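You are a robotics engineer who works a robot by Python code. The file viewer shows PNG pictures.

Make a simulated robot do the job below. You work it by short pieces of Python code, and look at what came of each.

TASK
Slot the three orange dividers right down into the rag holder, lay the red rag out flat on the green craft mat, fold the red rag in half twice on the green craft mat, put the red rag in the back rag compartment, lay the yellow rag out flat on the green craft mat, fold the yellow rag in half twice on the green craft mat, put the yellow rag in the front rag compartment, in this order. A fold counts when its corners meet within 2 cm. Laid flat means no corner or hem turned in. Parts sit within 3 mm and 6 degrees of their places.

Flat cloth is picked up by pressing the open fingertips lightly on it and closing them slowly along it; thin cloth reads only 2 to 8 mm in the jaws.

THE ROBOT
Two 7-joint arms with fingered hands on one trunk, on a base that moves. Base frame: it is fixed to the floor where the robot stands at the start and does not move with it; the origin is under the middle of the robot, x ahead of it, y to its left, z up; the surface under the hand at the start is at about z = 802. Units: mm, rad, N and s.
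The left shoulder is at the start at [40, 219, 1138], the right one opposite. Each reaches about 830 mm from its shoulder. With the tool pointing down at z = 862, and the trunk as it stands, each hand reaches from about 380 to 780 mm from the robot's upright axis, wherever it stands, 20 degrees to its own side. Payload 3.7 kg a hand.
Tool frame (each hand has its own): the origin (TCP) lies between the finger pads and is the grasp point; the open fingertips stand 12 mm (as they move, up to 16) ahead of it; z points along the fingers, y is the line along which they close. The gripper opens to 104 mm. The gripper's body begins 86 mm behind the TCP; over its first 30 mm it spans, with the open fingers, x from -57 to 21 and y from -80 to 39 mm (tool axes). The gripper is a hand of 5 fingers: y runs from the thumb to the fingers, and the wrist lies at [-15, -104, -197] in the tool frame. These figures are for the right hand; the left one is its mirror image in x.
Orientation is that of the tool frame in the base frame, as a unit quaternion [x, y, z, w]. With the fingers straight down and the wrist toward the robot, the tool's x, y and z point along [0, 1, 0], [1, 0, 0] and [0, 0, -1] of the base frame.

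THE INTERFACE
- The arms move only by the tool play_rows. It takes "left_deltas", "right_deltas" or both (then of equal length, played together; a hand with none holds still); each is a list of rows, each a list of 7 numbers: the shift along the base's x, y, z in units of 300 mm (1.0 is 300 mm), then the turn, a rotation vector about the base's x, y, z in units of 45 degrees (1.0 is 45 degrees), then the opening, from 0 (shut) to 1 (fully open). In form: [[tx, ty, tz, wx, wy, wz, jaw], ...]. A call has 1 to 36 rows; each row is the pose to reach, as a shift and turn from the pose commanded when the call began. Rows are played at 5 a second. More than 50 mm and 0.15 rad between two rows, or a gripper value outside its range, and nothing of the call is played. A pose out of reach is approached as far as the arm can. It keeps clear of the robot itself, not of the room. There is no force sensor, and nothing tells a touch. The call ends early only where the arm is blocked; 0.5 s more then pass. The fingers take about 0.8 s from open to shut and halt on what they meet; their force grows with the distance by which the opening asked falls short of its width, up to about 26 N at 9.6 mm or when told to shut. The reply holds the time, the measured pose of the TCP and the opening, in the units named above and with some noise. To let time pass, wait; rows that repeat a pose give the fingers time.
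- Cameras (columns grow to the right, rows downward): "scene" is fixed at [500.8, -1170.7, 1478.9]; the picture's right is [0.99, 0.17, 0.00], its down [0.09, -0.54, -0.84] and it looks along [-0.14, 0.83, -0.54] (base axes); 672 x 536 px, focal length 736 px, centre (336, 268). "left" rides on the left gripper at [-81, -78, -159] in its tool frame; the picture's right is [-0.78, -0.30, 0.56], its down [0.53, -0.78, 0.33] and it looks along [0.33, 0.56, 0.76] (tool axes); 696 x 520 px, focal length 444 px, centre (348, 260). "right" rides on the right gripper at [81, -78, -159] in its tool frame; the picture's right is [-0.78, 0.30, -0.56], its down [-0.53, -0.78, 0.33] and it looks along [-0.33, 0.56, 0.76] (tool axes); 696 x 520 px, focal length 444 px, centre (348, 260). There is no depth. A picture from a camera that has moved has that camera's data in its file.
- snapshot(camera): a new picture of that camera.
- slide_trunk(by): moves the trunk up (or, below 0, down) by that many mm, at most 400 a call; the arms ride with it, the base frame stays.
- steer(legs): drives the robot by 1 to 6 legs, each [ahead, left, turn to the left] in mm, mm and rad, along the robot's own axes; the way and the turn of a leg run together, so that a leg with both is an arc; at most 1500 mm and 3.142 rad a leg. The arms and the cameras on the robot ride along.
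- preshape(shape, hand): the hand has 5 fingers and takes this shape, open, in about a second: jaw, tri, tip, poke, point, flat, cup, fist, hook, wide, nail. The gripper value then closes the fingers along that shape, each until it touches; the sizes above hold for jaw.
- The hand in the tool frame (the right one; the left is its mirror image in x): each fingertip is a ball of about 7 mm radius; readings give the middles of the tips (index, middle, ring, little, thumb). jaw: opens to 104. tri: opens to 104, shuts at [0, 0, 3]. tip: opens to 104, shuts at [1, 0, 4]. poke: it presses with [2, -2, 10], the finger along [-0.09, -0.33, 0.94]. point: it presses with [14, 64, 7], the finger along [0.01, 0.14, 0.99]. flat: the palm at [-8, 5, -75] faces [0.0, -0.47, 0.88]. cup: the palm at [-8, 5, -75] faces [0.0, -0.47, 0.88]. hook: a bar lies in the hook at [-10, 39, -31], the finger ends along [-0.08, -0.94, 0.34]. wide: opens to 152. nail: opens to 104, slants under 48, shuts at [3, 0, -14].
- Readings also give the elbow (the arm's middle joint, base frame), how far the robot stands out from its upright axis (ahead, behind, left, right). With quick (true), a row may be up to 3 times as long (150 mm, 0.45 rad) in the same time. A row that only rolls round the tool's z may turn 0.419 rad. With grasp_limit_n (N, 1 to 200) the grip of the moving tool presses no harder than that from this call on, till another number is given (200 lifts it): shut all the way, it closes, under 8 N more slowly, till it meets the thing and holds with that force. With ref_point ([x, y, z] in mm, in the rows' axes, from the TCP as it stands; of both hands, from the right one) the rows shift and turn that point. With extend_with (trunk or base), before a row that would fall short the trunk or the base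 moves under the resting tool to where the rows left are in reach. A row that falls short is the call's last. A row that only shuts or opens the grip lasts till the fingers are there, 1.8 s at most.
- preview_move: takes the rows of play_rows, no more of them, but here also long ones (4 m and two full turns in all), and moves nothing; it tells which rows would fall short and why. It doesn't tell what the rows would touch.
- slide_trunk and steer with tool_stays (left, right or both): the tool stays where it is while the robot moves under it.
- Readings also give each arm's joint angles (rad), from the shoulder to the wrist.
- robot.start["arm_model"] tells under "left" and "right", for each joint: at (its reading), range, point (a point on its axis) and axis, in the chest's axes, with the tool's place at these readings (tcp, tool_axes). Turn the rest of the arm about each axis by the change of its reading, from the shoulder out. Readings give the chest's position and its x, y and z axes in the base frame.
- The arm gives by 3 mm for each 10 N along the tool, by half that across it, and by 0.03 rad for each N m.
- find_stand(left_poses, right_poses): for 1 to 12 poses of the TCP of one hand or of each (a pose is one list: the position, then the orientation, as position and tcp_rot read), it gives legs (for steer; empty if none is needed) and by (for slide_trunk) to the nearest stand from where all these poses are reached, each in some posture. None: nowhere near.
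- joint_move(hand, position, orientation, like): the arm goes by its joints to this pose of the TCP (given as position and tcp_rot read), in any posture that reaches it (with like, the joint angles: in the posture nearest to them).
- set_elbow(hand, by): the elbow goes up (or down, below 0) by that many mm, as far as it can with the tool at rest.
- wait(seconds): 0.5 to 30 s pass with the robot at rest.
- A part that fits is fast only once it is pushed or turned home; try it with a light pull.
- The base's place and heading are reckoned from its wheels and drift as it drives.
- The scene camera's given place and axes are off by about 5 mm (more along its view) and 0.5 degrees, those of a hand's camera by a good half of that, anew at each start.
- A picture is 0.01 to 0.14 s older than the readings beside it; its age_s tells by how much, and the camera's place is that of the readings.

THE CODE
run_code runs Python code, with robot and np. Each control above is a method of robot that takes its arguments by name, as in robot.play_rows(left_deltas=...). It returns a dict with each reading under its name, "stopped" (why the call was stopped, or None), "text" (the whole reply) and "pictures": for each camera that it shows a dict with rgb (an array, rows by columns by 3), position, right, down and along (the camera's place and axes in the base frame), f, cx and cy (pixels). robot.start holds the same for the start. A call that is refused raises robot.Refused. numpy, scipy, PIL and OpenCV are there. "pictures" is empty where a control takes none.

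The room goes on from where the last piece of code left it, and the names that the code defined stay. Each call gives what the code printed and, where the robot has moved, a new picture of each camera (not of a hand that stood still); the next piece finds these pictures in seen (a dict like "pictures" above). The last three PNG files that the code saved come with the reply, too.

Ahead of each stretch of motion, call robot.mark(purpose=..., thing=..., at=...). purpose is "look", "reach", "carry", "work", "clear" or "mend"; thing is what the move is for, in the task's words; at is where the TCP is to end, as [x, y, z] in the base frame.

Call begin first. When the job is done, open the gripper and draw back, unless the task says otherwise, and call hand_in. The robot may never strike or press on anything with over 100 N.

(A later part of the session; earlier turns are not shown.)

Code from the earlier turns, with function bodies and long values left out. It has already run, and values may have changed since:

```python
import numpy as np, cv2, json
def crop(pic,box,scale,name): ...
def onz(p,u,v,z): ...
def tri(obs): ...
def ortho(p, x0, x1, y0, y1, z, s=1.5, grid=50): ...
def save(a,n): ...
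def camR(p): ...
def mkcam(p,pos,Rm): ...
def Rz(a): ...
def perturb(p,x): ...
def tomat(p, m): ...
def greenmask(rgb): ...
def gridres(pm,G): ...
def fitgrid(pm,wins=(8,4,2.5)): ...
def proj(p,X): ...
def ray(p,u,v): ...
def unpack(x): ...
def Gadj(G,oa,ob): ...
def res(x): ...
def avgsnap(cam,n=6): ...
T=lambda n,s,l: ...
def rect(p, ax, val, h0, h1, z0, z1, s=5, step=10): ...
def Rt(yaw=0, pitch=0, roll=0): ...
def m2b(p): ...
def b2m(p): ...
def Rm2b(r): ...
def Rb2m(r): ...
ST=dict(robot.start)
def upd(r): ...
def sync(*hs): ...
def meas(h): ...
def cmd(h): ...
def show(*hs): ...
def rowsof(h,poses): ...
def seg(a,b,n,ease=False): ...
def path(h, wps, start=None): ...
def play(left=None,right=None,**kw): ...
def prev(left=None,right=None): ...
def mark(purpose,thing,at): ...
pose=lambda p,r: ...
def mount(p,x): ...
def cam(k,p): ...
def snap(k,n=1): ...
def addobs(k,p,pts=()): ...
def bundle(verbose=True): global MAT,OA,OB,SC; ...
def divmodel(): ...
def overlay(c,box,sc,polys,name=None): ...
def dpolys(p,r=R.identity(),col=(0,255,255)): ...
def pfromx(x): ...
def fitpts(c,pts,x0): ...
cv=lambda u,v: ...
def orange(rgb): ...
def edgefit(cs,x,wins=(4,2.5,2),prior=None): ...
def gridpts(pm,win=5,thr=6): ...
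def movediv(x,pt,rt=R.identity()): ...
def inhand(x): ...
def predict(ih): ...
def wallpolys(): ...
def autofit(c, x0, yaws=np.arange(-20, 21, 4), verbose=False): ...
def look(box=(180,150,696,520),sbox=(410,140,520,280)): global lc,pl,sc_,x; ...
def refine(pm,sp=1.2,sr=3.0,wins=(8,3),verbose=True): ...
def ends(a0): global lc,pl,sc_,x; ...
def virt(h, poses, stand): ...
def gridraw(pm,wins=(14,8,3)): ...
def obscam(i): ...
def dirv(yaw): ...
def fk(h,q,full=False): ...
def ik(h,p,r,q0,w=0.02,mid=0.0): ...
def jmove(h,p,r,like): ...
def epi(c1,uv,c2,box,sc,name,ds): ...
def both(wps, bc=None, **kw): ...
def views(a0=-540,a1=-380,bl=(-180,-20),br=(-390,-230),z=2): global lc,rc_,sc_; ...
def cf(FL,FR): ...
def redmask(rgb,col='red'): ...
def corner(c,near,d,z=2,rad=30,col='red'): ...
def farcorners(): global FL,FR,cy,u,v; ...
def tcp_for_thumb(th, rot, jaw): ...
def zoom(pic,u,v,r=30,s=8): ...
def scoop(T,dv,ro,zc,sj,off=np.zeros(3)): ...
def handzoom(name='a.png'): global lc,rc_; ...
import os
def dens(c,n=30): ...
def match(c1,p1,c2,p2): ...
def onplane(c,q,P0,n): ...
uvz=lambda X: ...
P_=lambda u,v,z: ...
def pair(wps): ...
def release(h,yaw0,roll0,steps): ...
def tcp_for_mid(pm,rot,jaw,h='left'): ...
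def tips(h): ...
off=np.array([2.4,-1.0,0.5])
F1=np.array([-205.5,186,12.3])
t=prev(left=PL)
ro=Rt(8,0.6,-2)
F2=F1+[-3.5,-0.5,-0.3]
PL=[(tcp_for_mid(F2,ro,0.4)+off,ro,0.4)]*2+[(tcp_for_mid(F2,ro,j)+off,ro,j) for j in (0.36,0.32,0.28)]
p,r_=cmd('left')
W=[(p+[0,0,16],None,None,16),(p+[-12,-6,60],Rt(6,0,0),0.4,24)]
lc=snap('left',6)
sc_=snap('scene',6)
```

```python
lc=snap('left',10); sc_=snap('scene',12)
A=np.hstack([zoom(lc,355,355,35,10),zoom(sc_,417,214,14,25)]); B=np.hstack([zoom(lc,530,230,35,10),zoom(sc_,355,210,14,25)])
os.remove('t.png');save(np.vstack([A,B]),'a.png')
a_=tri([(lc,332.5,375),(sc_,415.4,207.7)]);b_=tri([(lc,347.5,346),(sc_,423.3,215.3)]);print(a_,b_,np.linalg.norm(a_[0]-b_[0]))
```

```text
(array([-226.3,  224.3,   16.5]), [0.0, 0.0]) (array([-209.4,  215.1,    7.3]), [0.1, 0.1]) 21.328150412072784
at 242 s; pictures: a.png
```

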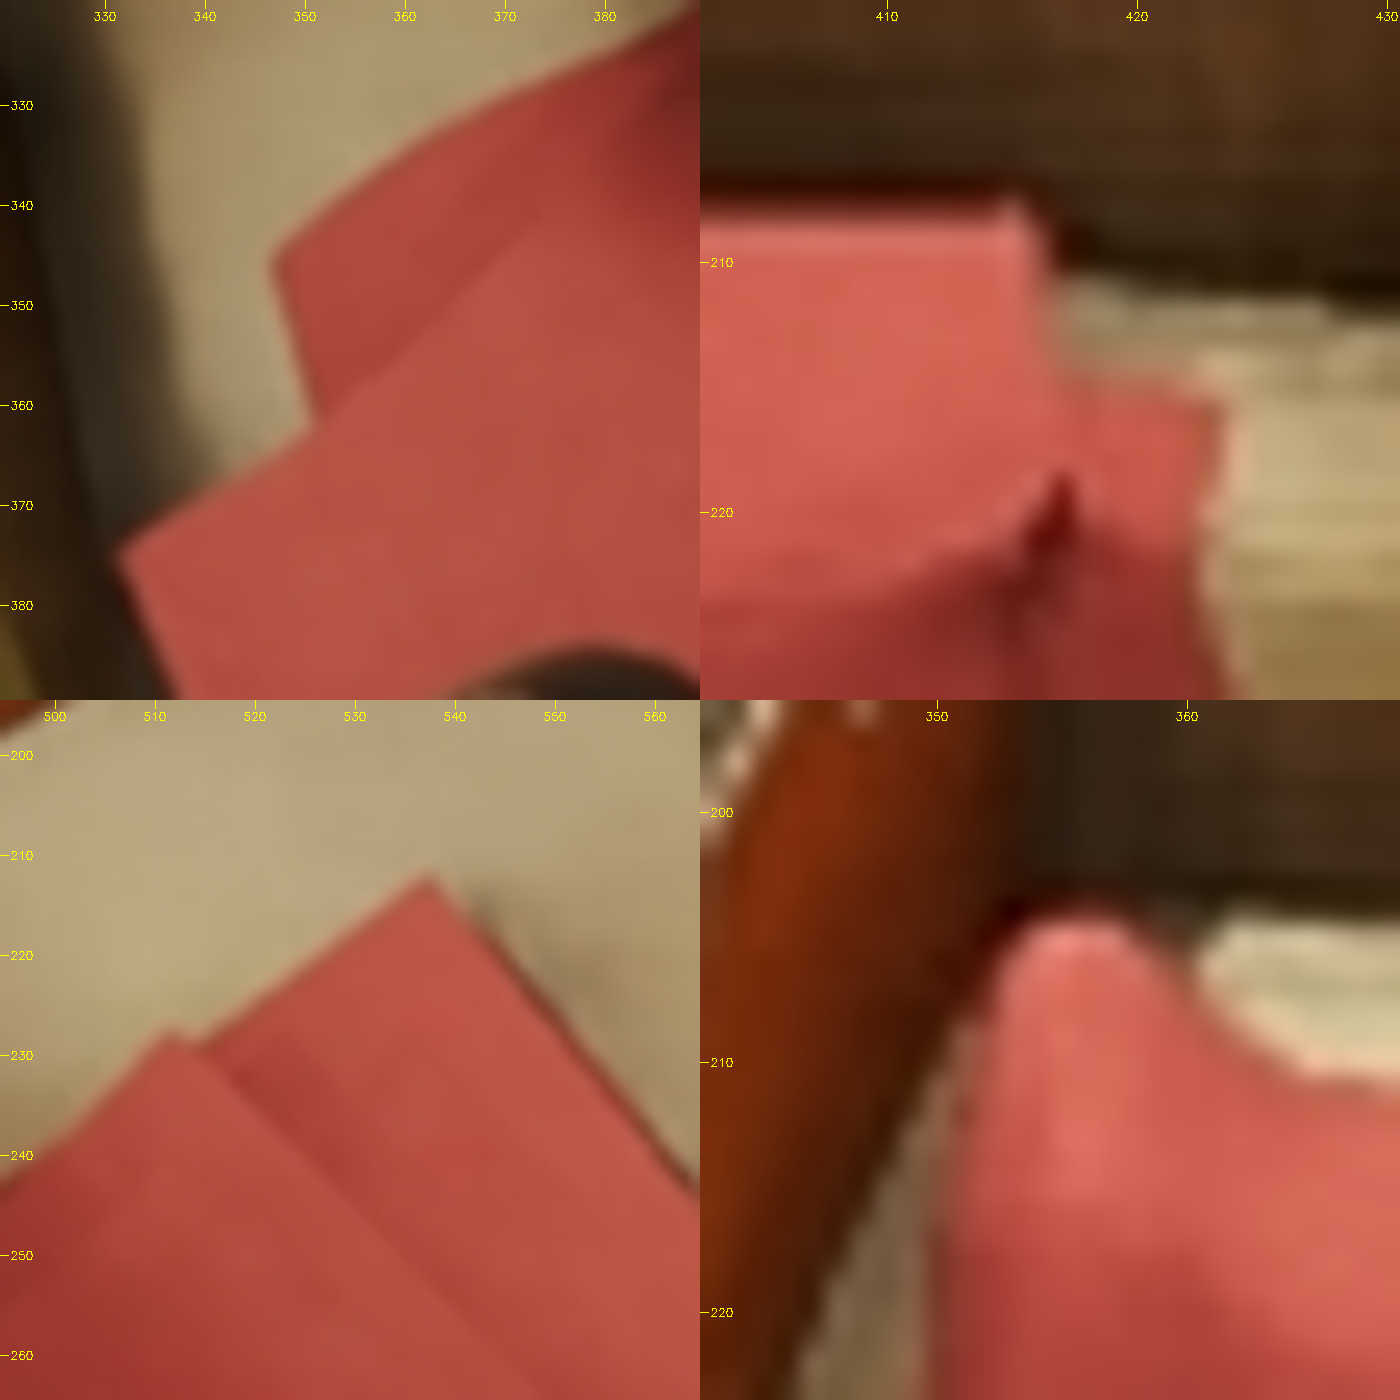

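```python
ro=Rt(5,0.6,0); F1=np.array([-208,192,12.6]); off=np.array([0.5,-1.5,0])
W=[(tcp_for_mid(F1+[0,0,14],ro,0.4)+off,ro,0.4,24),(tcp_for_mid(F1+[0,0,4],ro,0.4)+off,ro,0.4,10),(tcp_for_mid(F1,ro,0.4)+off,ro,0.4,10)]
PL=path('left',W);t=prev(left=PL);print(len(PL),t[:100])
mark('mend','red rag',PL[-1][0]); play(left=PL); show('left');print(tips('left'),ST['left_fingertips'])
lc=snap('left',6); sc_=snap('scene',6); crop(sc_,(320,170,470,270),7,'a.png');save(ortho(lc,-360,-150,30,240,8,4,20),'b.png')
```

```text
5 every row is in reach
left fingertips at the last pose, as now bent (base frame): [[473.0, 13.0, 816
left at [-235.56  176.31   17.99] err [-1.28 -0.81  1.68] rot err deg [0.24 0.05 0.04] gap 41.5 q [1.553, 1.087, -1.972, 1.351, 1.26, -0.571, 0.614] t 243.2
[[-207.9  172.9   14.4]
 [-208.6  189.9   14.7]
 [-209.8  206.4   17.6]
 [-209.9  219.1   30.7]
 [-264.3  174.4   14.4]] [[-5.8, 27.2, 3.8], [11.2, 28.0, 3.6], [27.7, 28.3, 0.8], [40.4, 29.4, -12.2], [0.6, -28.8, 3.3]]
at 243 s; pictures: scene, left, a.png, b.png
```

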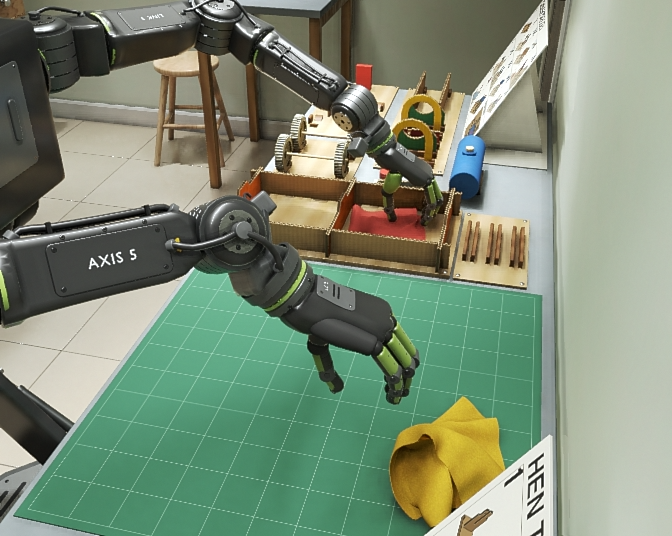

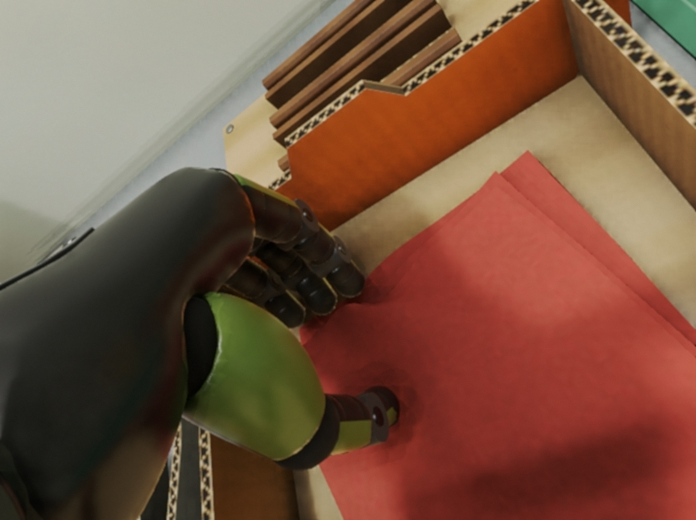

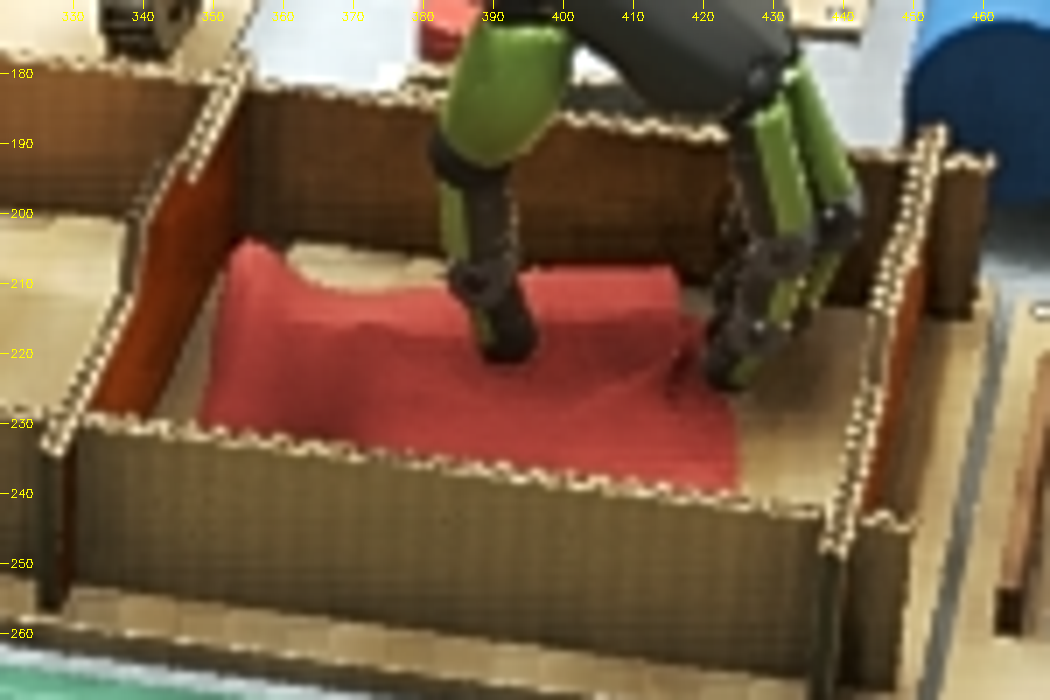

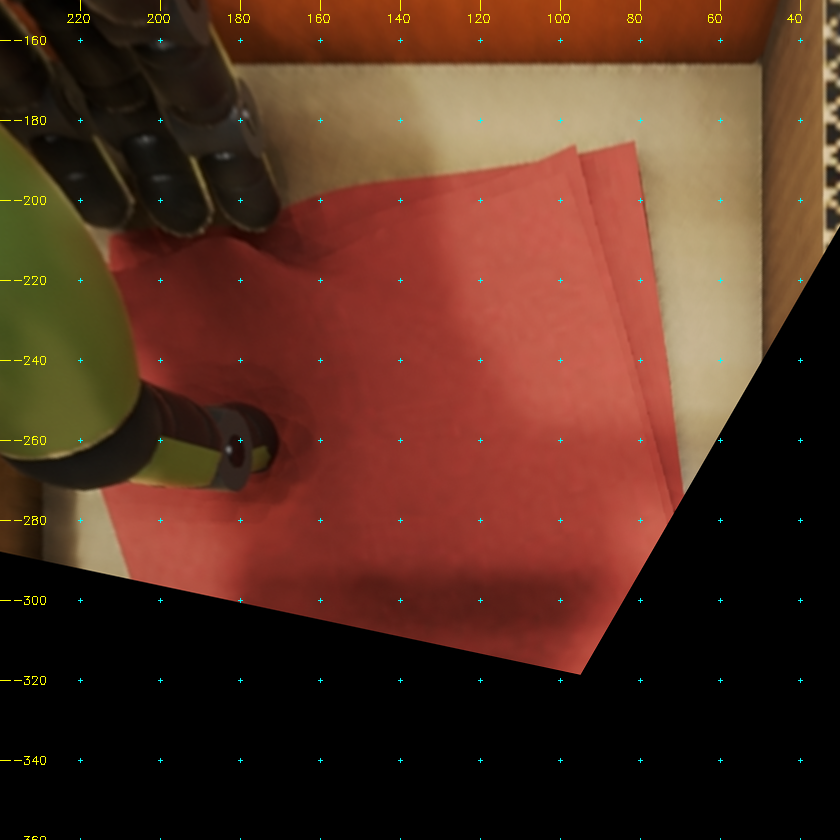

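```python
PL=[(tcp_for_mid(F1+[da,db,dz],ro,j)+off,ro,j) for da,db,dz,j in ((0.5,-1,0,0.365),(1.5,-2,0,0.33),(3,-3,0,0.295),(5,-4,0.5,0.295),(8,-5,9,0.295),(8,-6,25,0.33),(2,-10,45,0.38),(-4,-14,62,0.4))]
mark('mend','red rag',PL[-1][0]); play(left=PL); show('left')
lc=snap('left',8); sc_=snap('scene',10); crop(sc_,(320,170,470,270),7,'a.png');save(ortho(lc,-360,-150,30,240,8,4,20),'b.png')
A=np.hstack([zoom(lc,355,355,35,10),zoom(sc_,417,214,14,25)]);os.remove('t.png');save(A,'c.png')
```

```text
left at [-239.21  163.4    78.99] err [-0.94  0.29  0.68] rot err deg [-0.02  0.11  0.36] gap 41.3 q [1.662, 1.143, -1.909, 1.475, 1.258, -0.744, 0.623] t 245.1
at 245 s; pictures: scene, left, a.png, b.png, c.png
```

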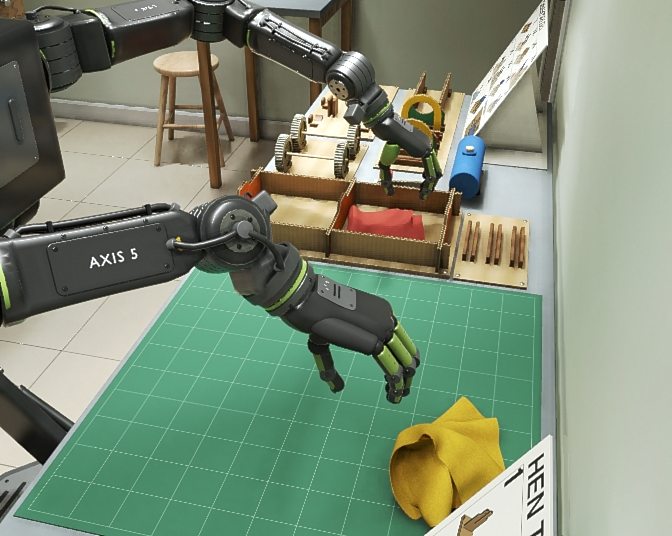

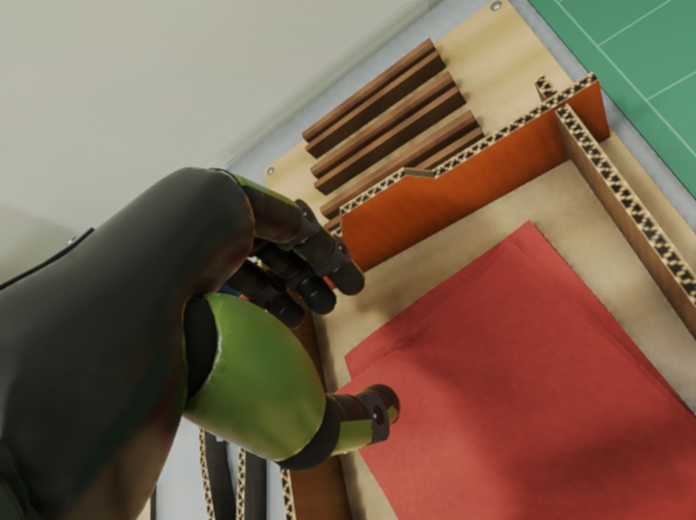

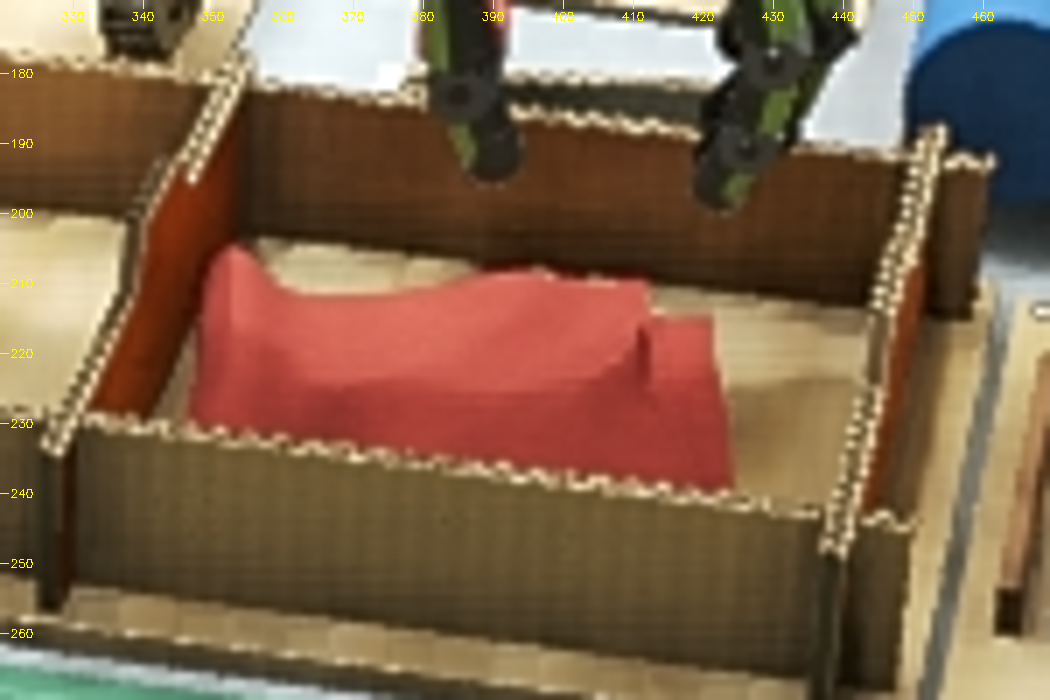

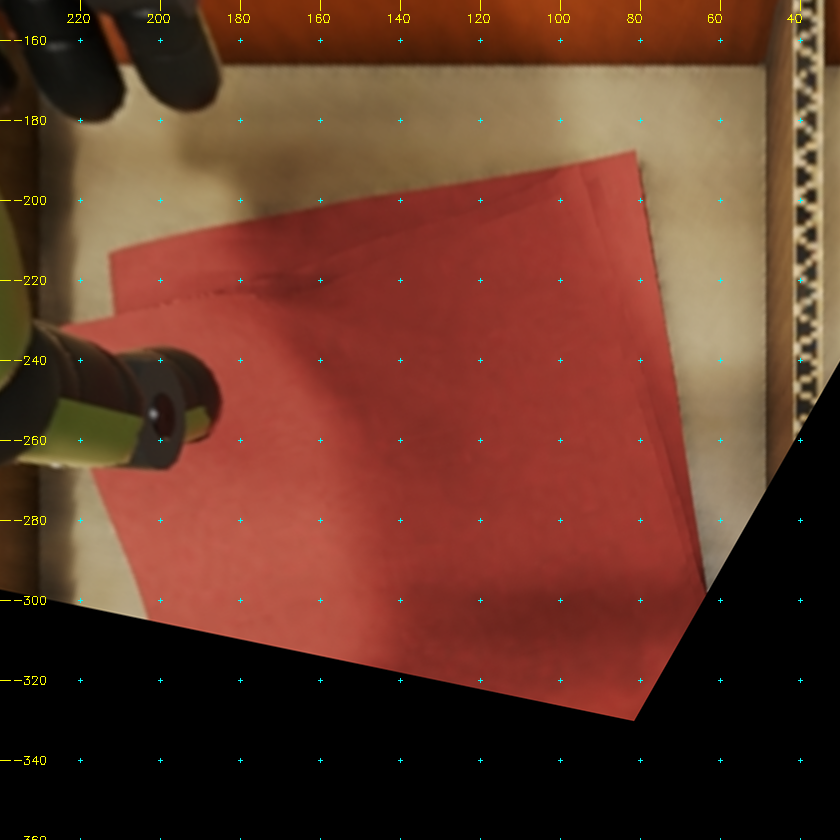

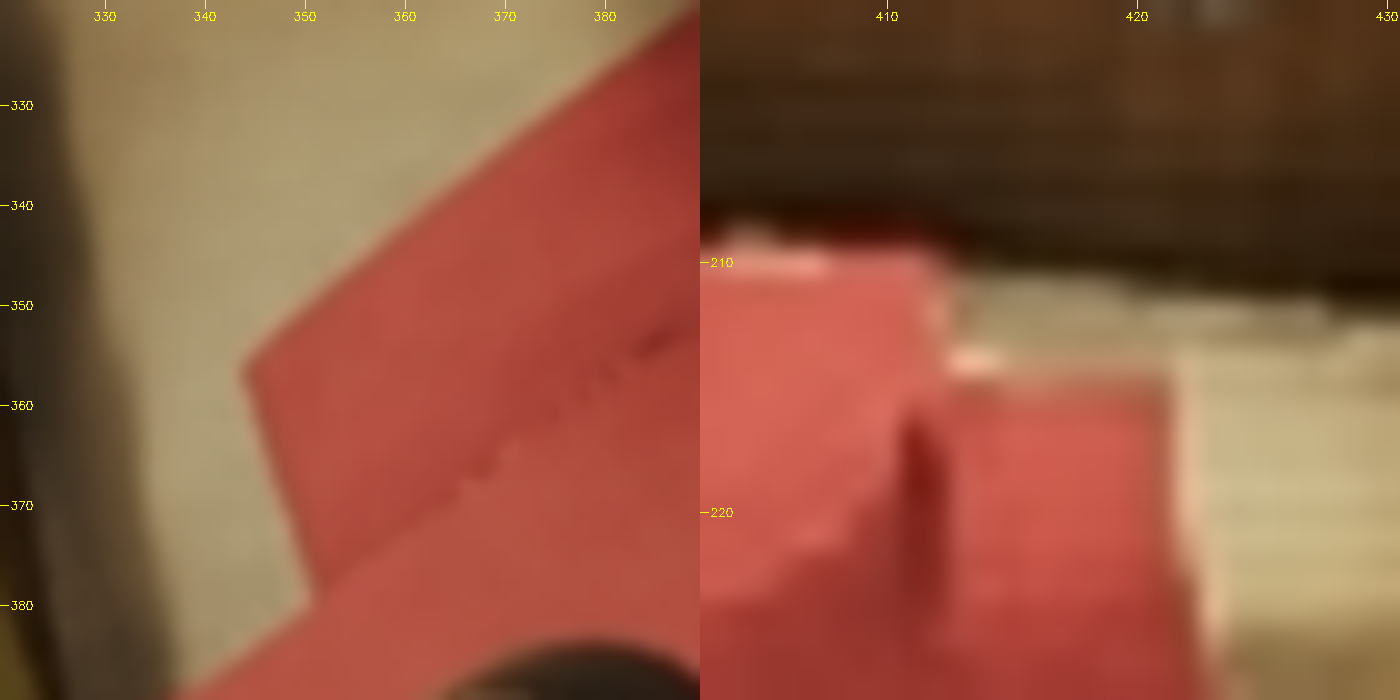

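```python
yw=-22; dv=dirv(yw); T0=np.array([-265,196,0.]); off=np.array([1,-0.3,-0.6])
def TH(z,pi,j,s=0): 
    ro=Rt(yw,pi,0); return (tcp_for_thumb(T0+s*dv+[0,0,z],ro,j)+off,ro,j)
PL=seg((*cmd('left'),0.4),TH(30,3,0.4),4)+[TH(20,3,0.4),TH(14,3,0.4),TH(13.7,3,0.4)]
PL+=[TH(13.7,pi,j) for pi,j in ((3.5,0.34),(4,0.28),(5,0.22),(6,0.16),(8,0.1),(10,0.04),(12,0),(12,0),(12,0))]
t=prev(left=PL);print(len(PL),t[:100])
mark('mend','red rag',PL[-1][0]); play(left=PL,grasp_limit_n=9); show('left');print(tips('left'),ST['left_fingertips'])
lc=snap('left',6); sc_=snap('scene',6); crop(sc_,(320,170,470,270),7,'a.png');crop(lc,(280,230,480,430),4.5,'b.png')
```

```text
16 every row is in reach
left fingertips at the last pose, as now bent (base frame): [[446.0, 18.0, 822
left at [-256.25  189.02   19.89] err [ 0.98 -3.95  2.68] rot err deg [ 0.24  0.28 -0.63] gap 13.1 q [1.23, 1.239, -1.606, 1.279, 2.18, -0.449, -0.798] t 248.8
[[-250.   179.8   18.6]
 [-240.9  194.3   19.4]
 [-236.   211.2   20.7]
 [-229.4  222.    35. ]
 [-261.   189.7   18.3]] [[-6.1, 8.9, 3.1], [10.8, 11.8, 3.0], [28.3, 10.1, 1.3], [40.8, 14.9, -12.3], [-1.2, -4.9, 0.6]]
at 249 s; pictures: scene, left, a.png, b.png
```

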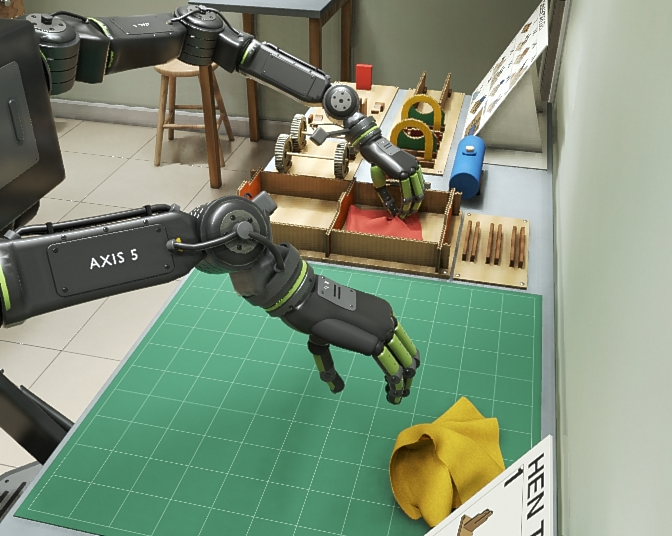

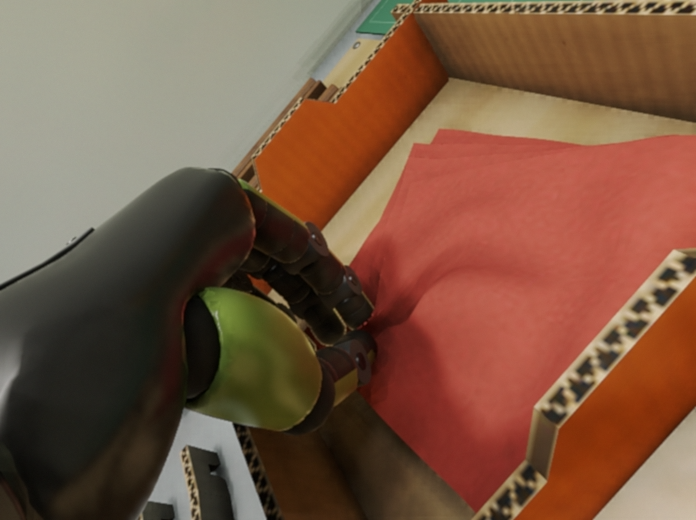

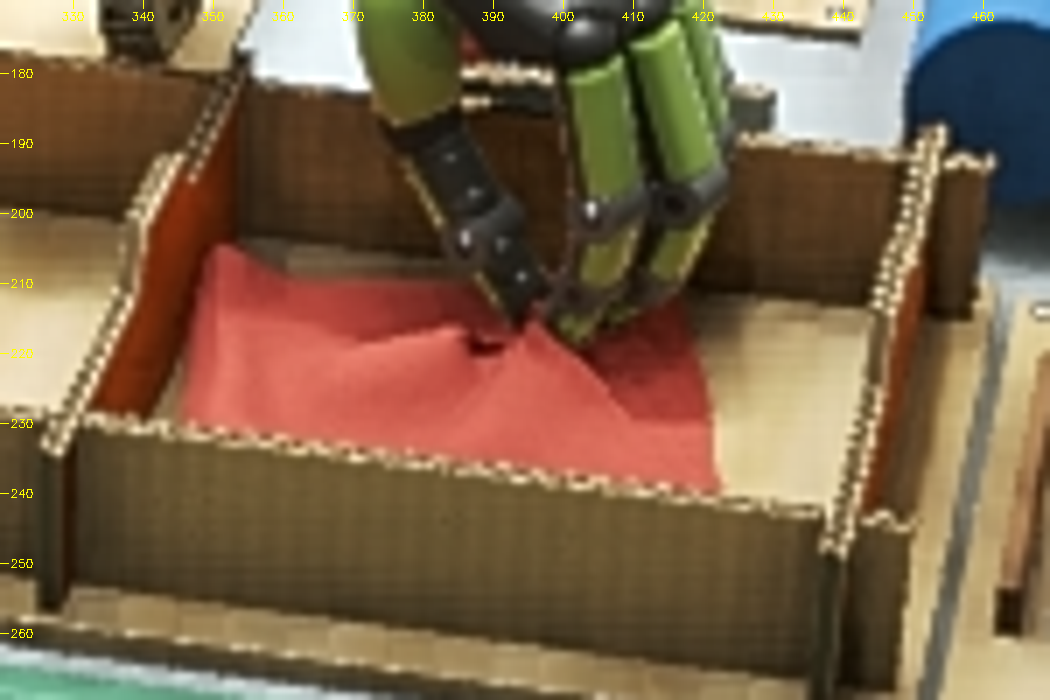

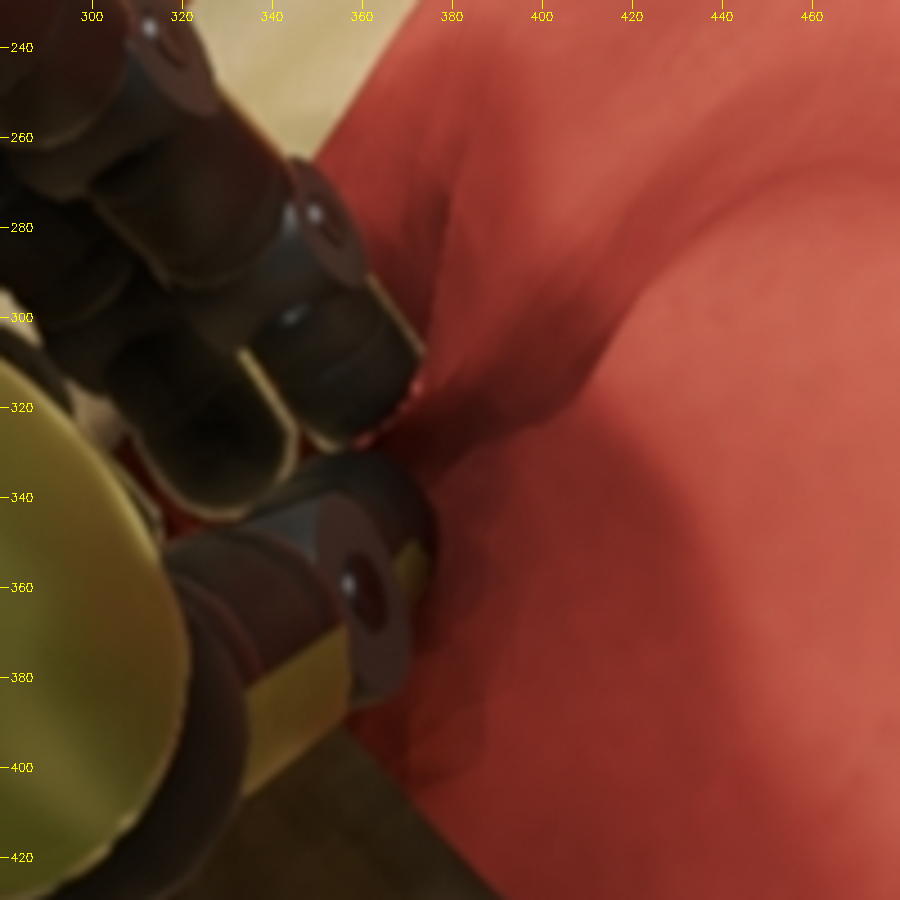

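```python
p=meas('left')[0]; r_=cmd('left')[1]
W=[(p+[1,-1,4],None,0,5,2),(p+[8,-4,11],Rt(-20,8,0),0,6),(p+[22,-9,13],Rt(-18,0,0),0,6)]
mark('mend','red rag',W[-1][0]); play(left=path('left',W)); show('left');print(tips('left'),ST['left_fingertips'])
lc=snap('left',6); sc_=snap('scene',6); crop(sc_,(320,170,470,270),7,'a.png');save(ortho(lc,-360,-150,30,240,8,4,20),'b.png')
```

```text
left at [-236.02  181.19   33.69] err [-1.77  1.17  0.8 ] rot err deg [-0.07  0.09  0.31] gap 5.6 q [1.503, 1.098, -1.848, 1.19, 1.894, -0.621, -0.358] t 250.9
[[-230.5  173.3   31.4]
 [-224.1  189.1   30.6]
 [-222.2  206.8   33.2]
 [-215.9  219.    45.9]
 [-242.5  182.1   32.2]] [[-5.8, 7.6, 2.3], [11.2, 8.9, 3.1], [28.6, 5.4, 0.4], [42.1, 7.7, -12.3], [-1.1, -6.4, 1.5]]
at 251 s; pictures: scene, left, a.png, b.png
```

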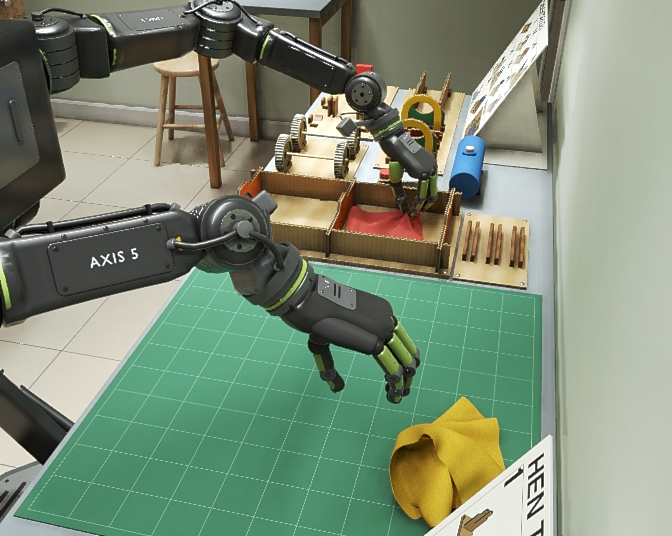

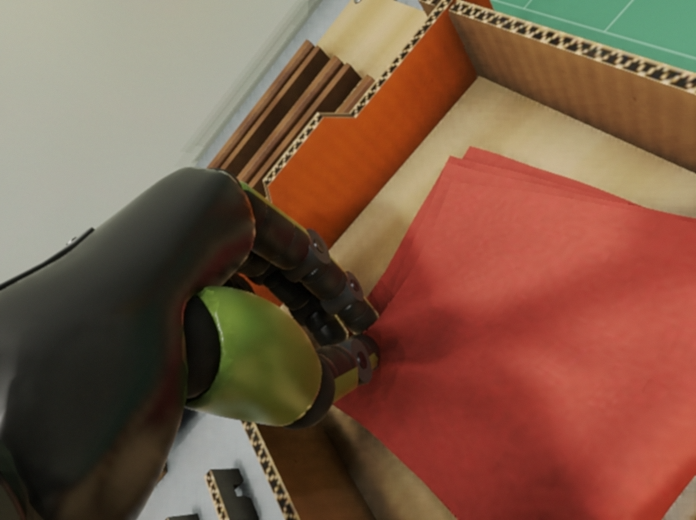

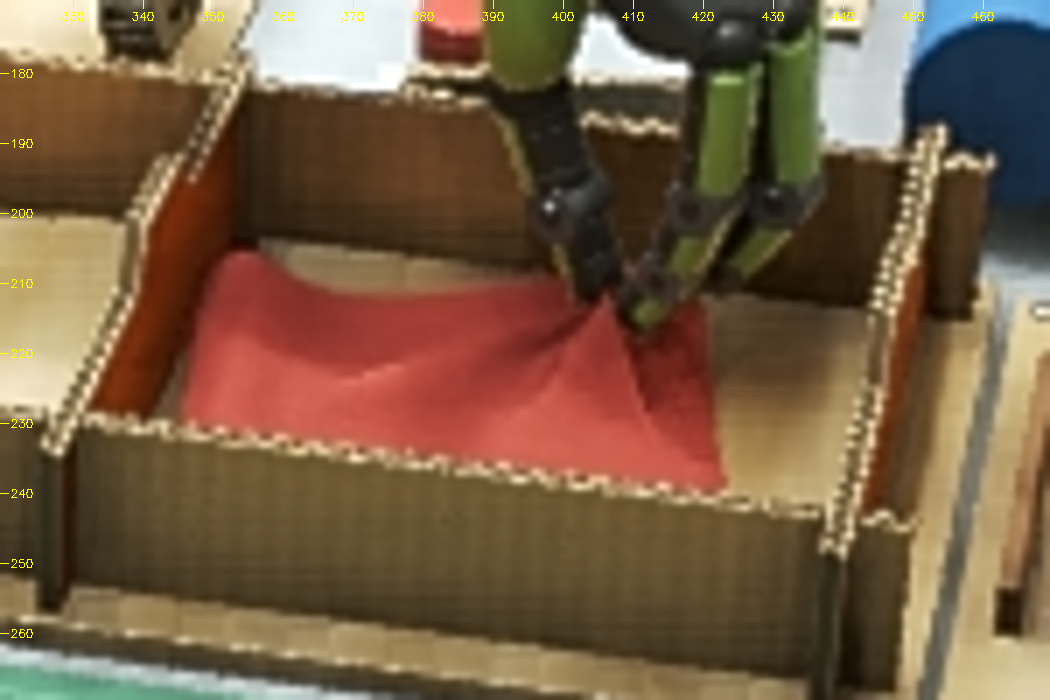

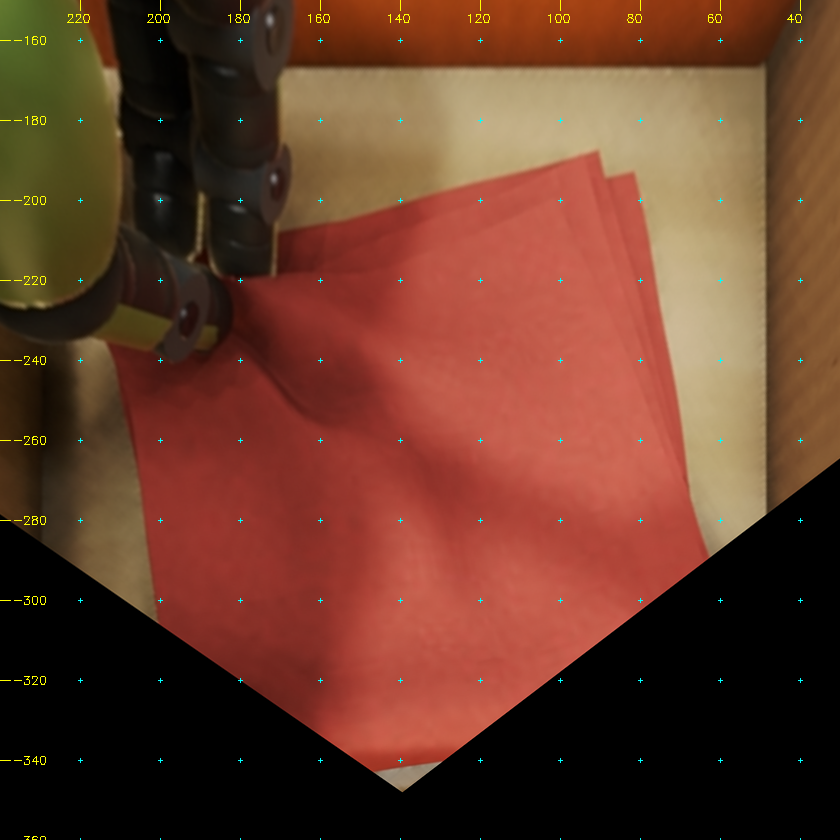

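```python
W=[(np.array([-222,176,29]),Rt(-12,-3,0),0,6),(np.array([-213,174,21]),Rt(-8,-5,0),0,6)]
mark('mend','red rag',W[-1][0]); play(left=path('left',W)); show('left');print(tips('left'),ST['left_fingertips'])
lc=snap('left',6); sc_=snap('scene',6); crop(sc_,(320,170,470,270),7,'a.png');save(ortho(lc,-360,-150,30,240,8,4,20),'b.png')
```

```text
left at [-215.74  175.47   22.39] err [-2.74  1.47  1.39] rot err deg [0.13 0.21 0.12] gap 3.2 q [1.534, 0.967, -1.927, 1.086, 1.765, -0.661, -0.051] t 253.0
[[-209.2  168.7   19.4]
 [-208.6  185.    18.6]
 [-209.6  202.5   20.9]
 [-204.1  216.5   34.2]
 [-221.1  176.1   21.2]] [[-5.8, 7.6, 2.3], [10.4, 6.1, 3.3], [27.6, 2.5, 1.3], [42.3, 4.8, -12.2], [-0.1, -5.3, 1.7]]
at 253 s; pictures: scene, left, a.png, b.png
```

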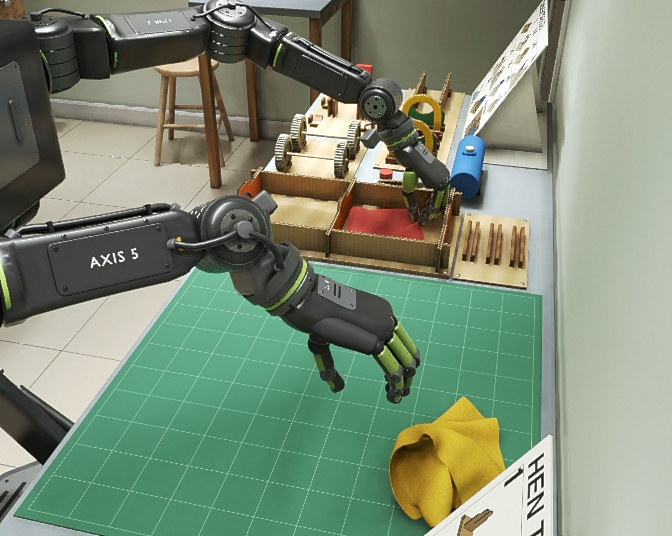

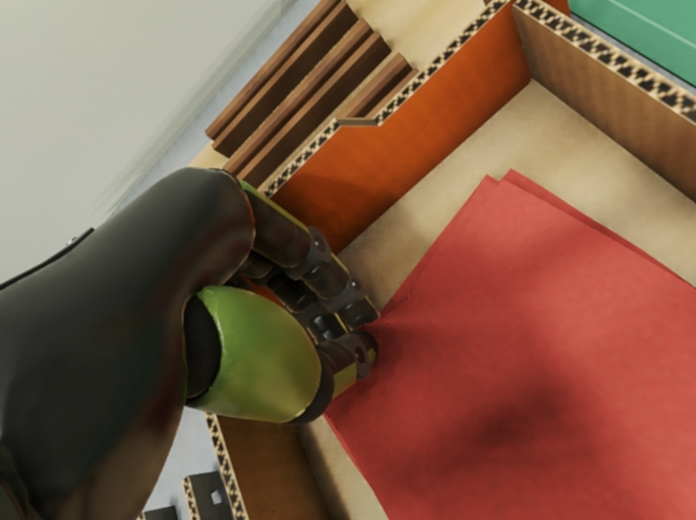

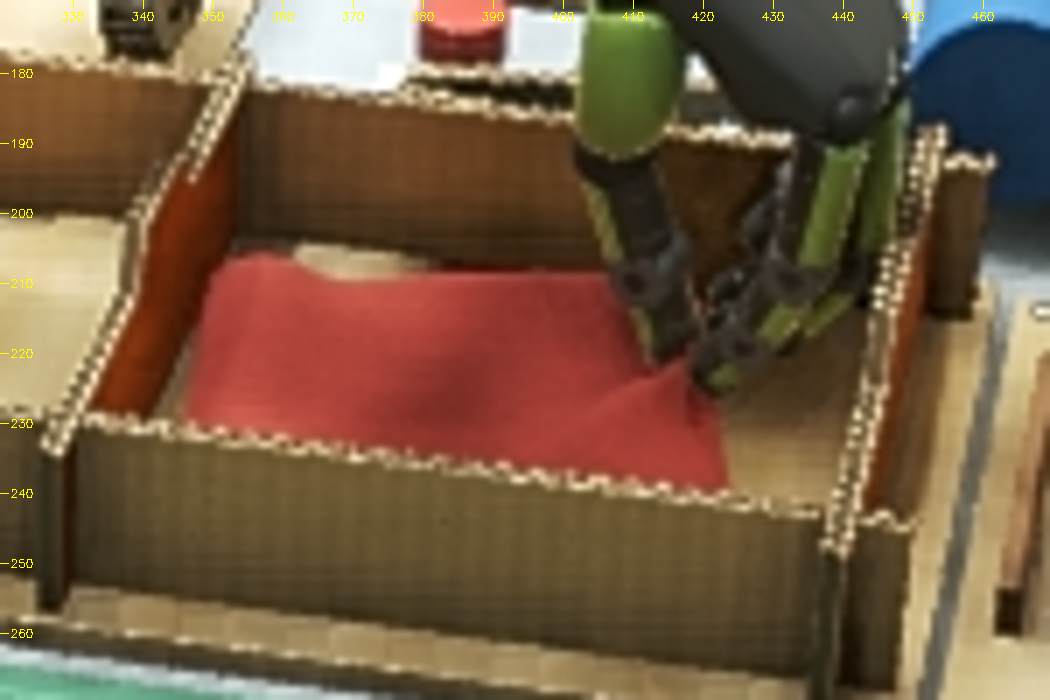

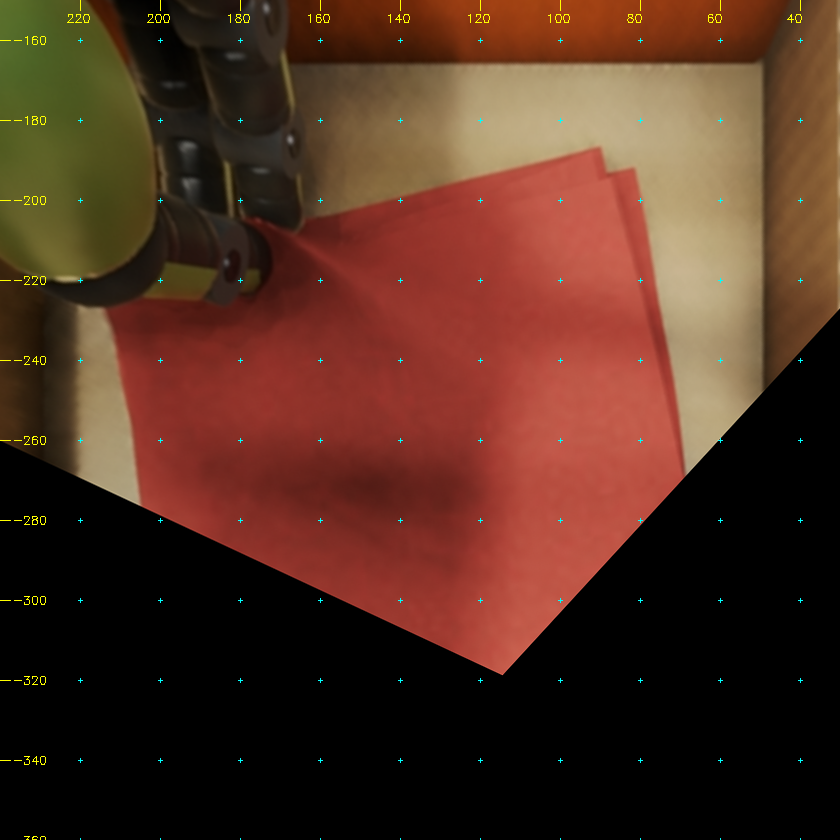

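```python
p=cmd('left')[0]
W=[(p+[0,0,1],Rt(-8,-1,0),0.1,10),(p+[0,0,3],Rt(-8,3,0),0.2,10),(p+[-2,-1,14],Rt(-6,5,0),0.25,20),(p+[-18,-8,58],Rt(0,3,0),0.4,22)]
mark('clear','red rag',W[-1][0]); play(left=path('left',W)); show('left')
lc=snap('left',8); sc_=snap('scene',10); crop(sc_,(320,170,470,270),7,'a.png');save(ortho(lc,-360,-150,30,240,8,4,20),'b.png')
A=np.hstack([zoom(lc,355,355,35,10),zoom(sc_,417,214,14,25)]);os.remove('t.png');save(A,'c.png')
```

```text
left at [-230.6   167.65   79.89] err [0.4  1.65 0.89] rot err deg [-0.22 -0.09  0.25] gap 40.6 q [1.717, 1.14, -2.009, 1.436, 1.368, -0.618, 0.471] t 255.1
at 255 s; pictures: scene, left, a.png, b.png, c.png
```

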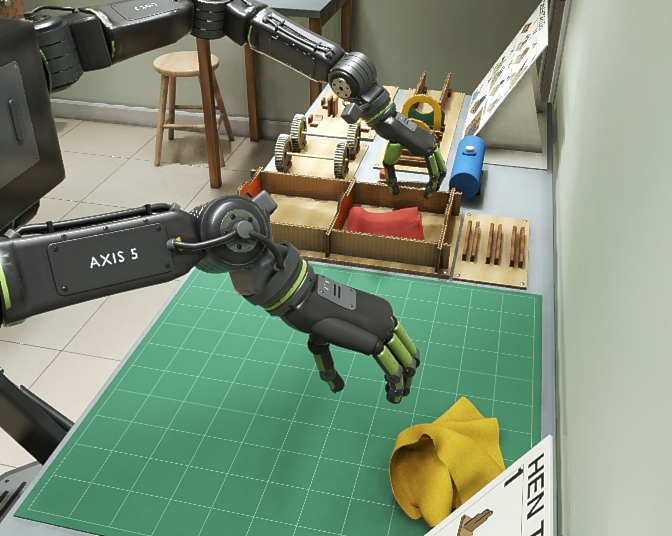

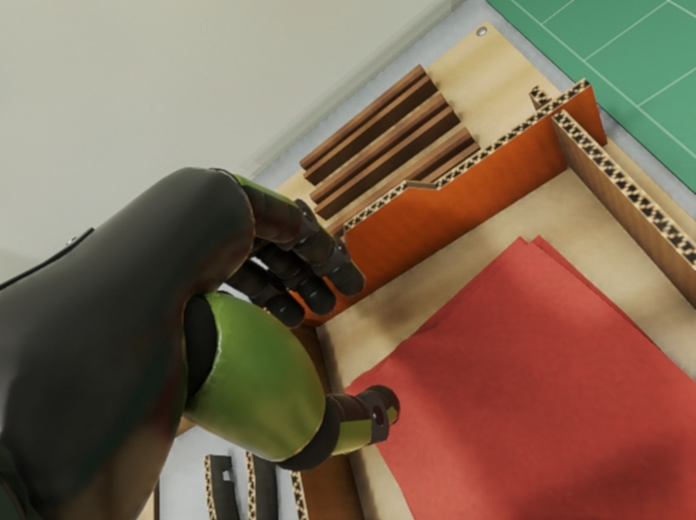

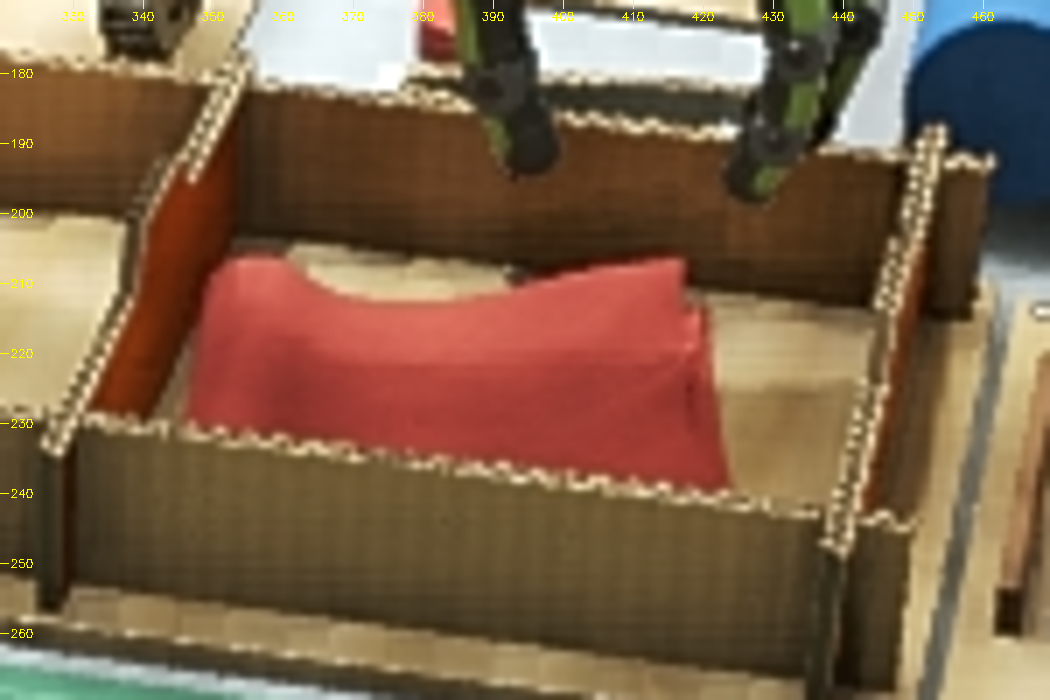

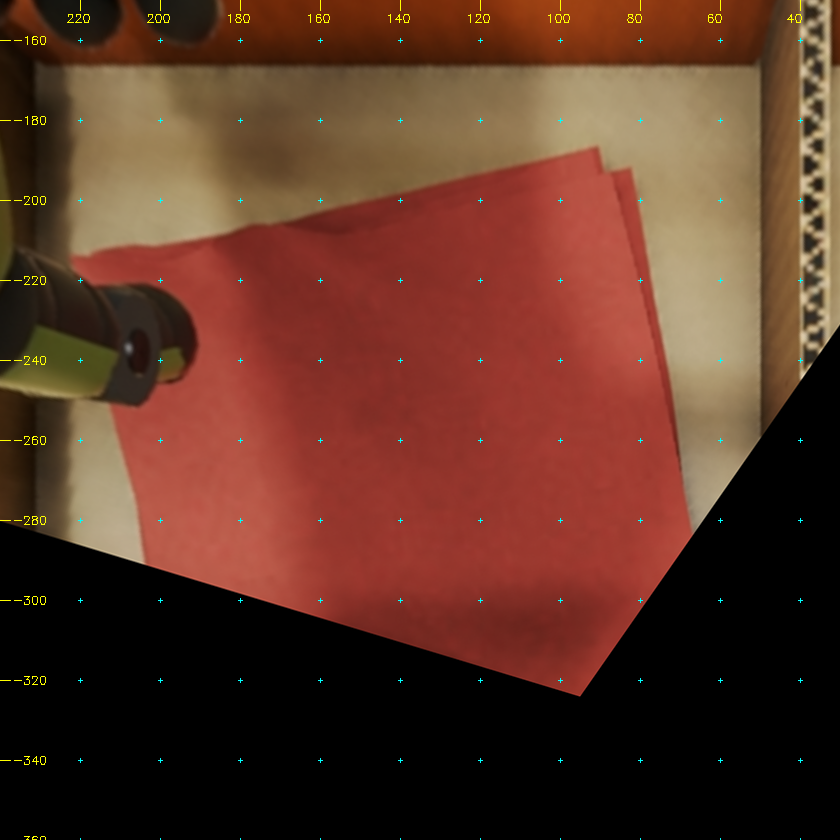

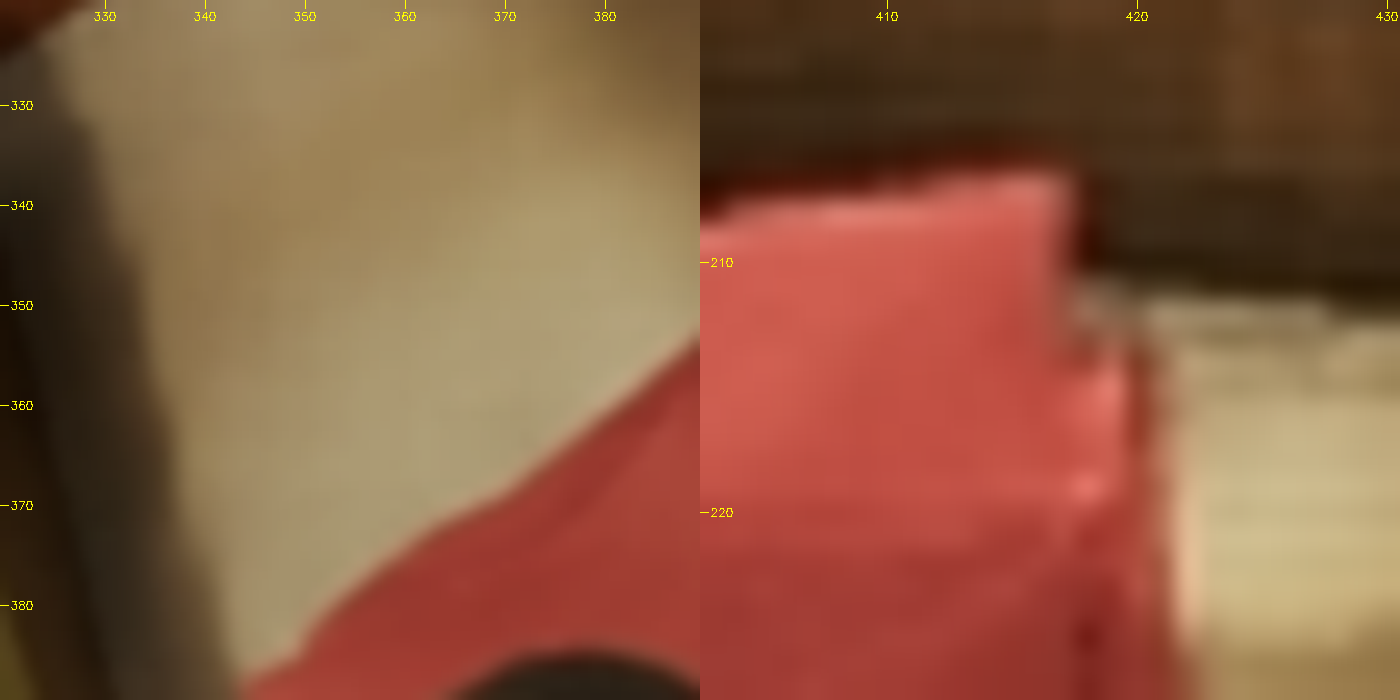

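```python
a_=tri([(lc,343.5,387.8),(sc_,417.2,206.5)]);b_=tri([(lc,350,383),(sc_,420.5,213.5)]);print(a_,b_,np.linalg.norm(a_[0]-b_[0]))
rc_=refine(snap('right',8),verbose=False); sc_=snap('scene',10)
crop(rc_,(105,145,345,390),4,'a.png'); crop(sc_,(420,385,510,445),11,'b.png')
print(tri([(rc_,127,164),(sc_,462.3,395.5)]))
```

```text
(array([-221.8,  211.6,   26.2]), [0.2, 0.2]) (array([-214.6,  215.3,   10.7]), [0.3, 0.3]) 17.486566272427538
(array([ -92.2, -268.6,   15.8]), [0.2, 0.2])
at 255 s; pictures: a.png, b.png
```

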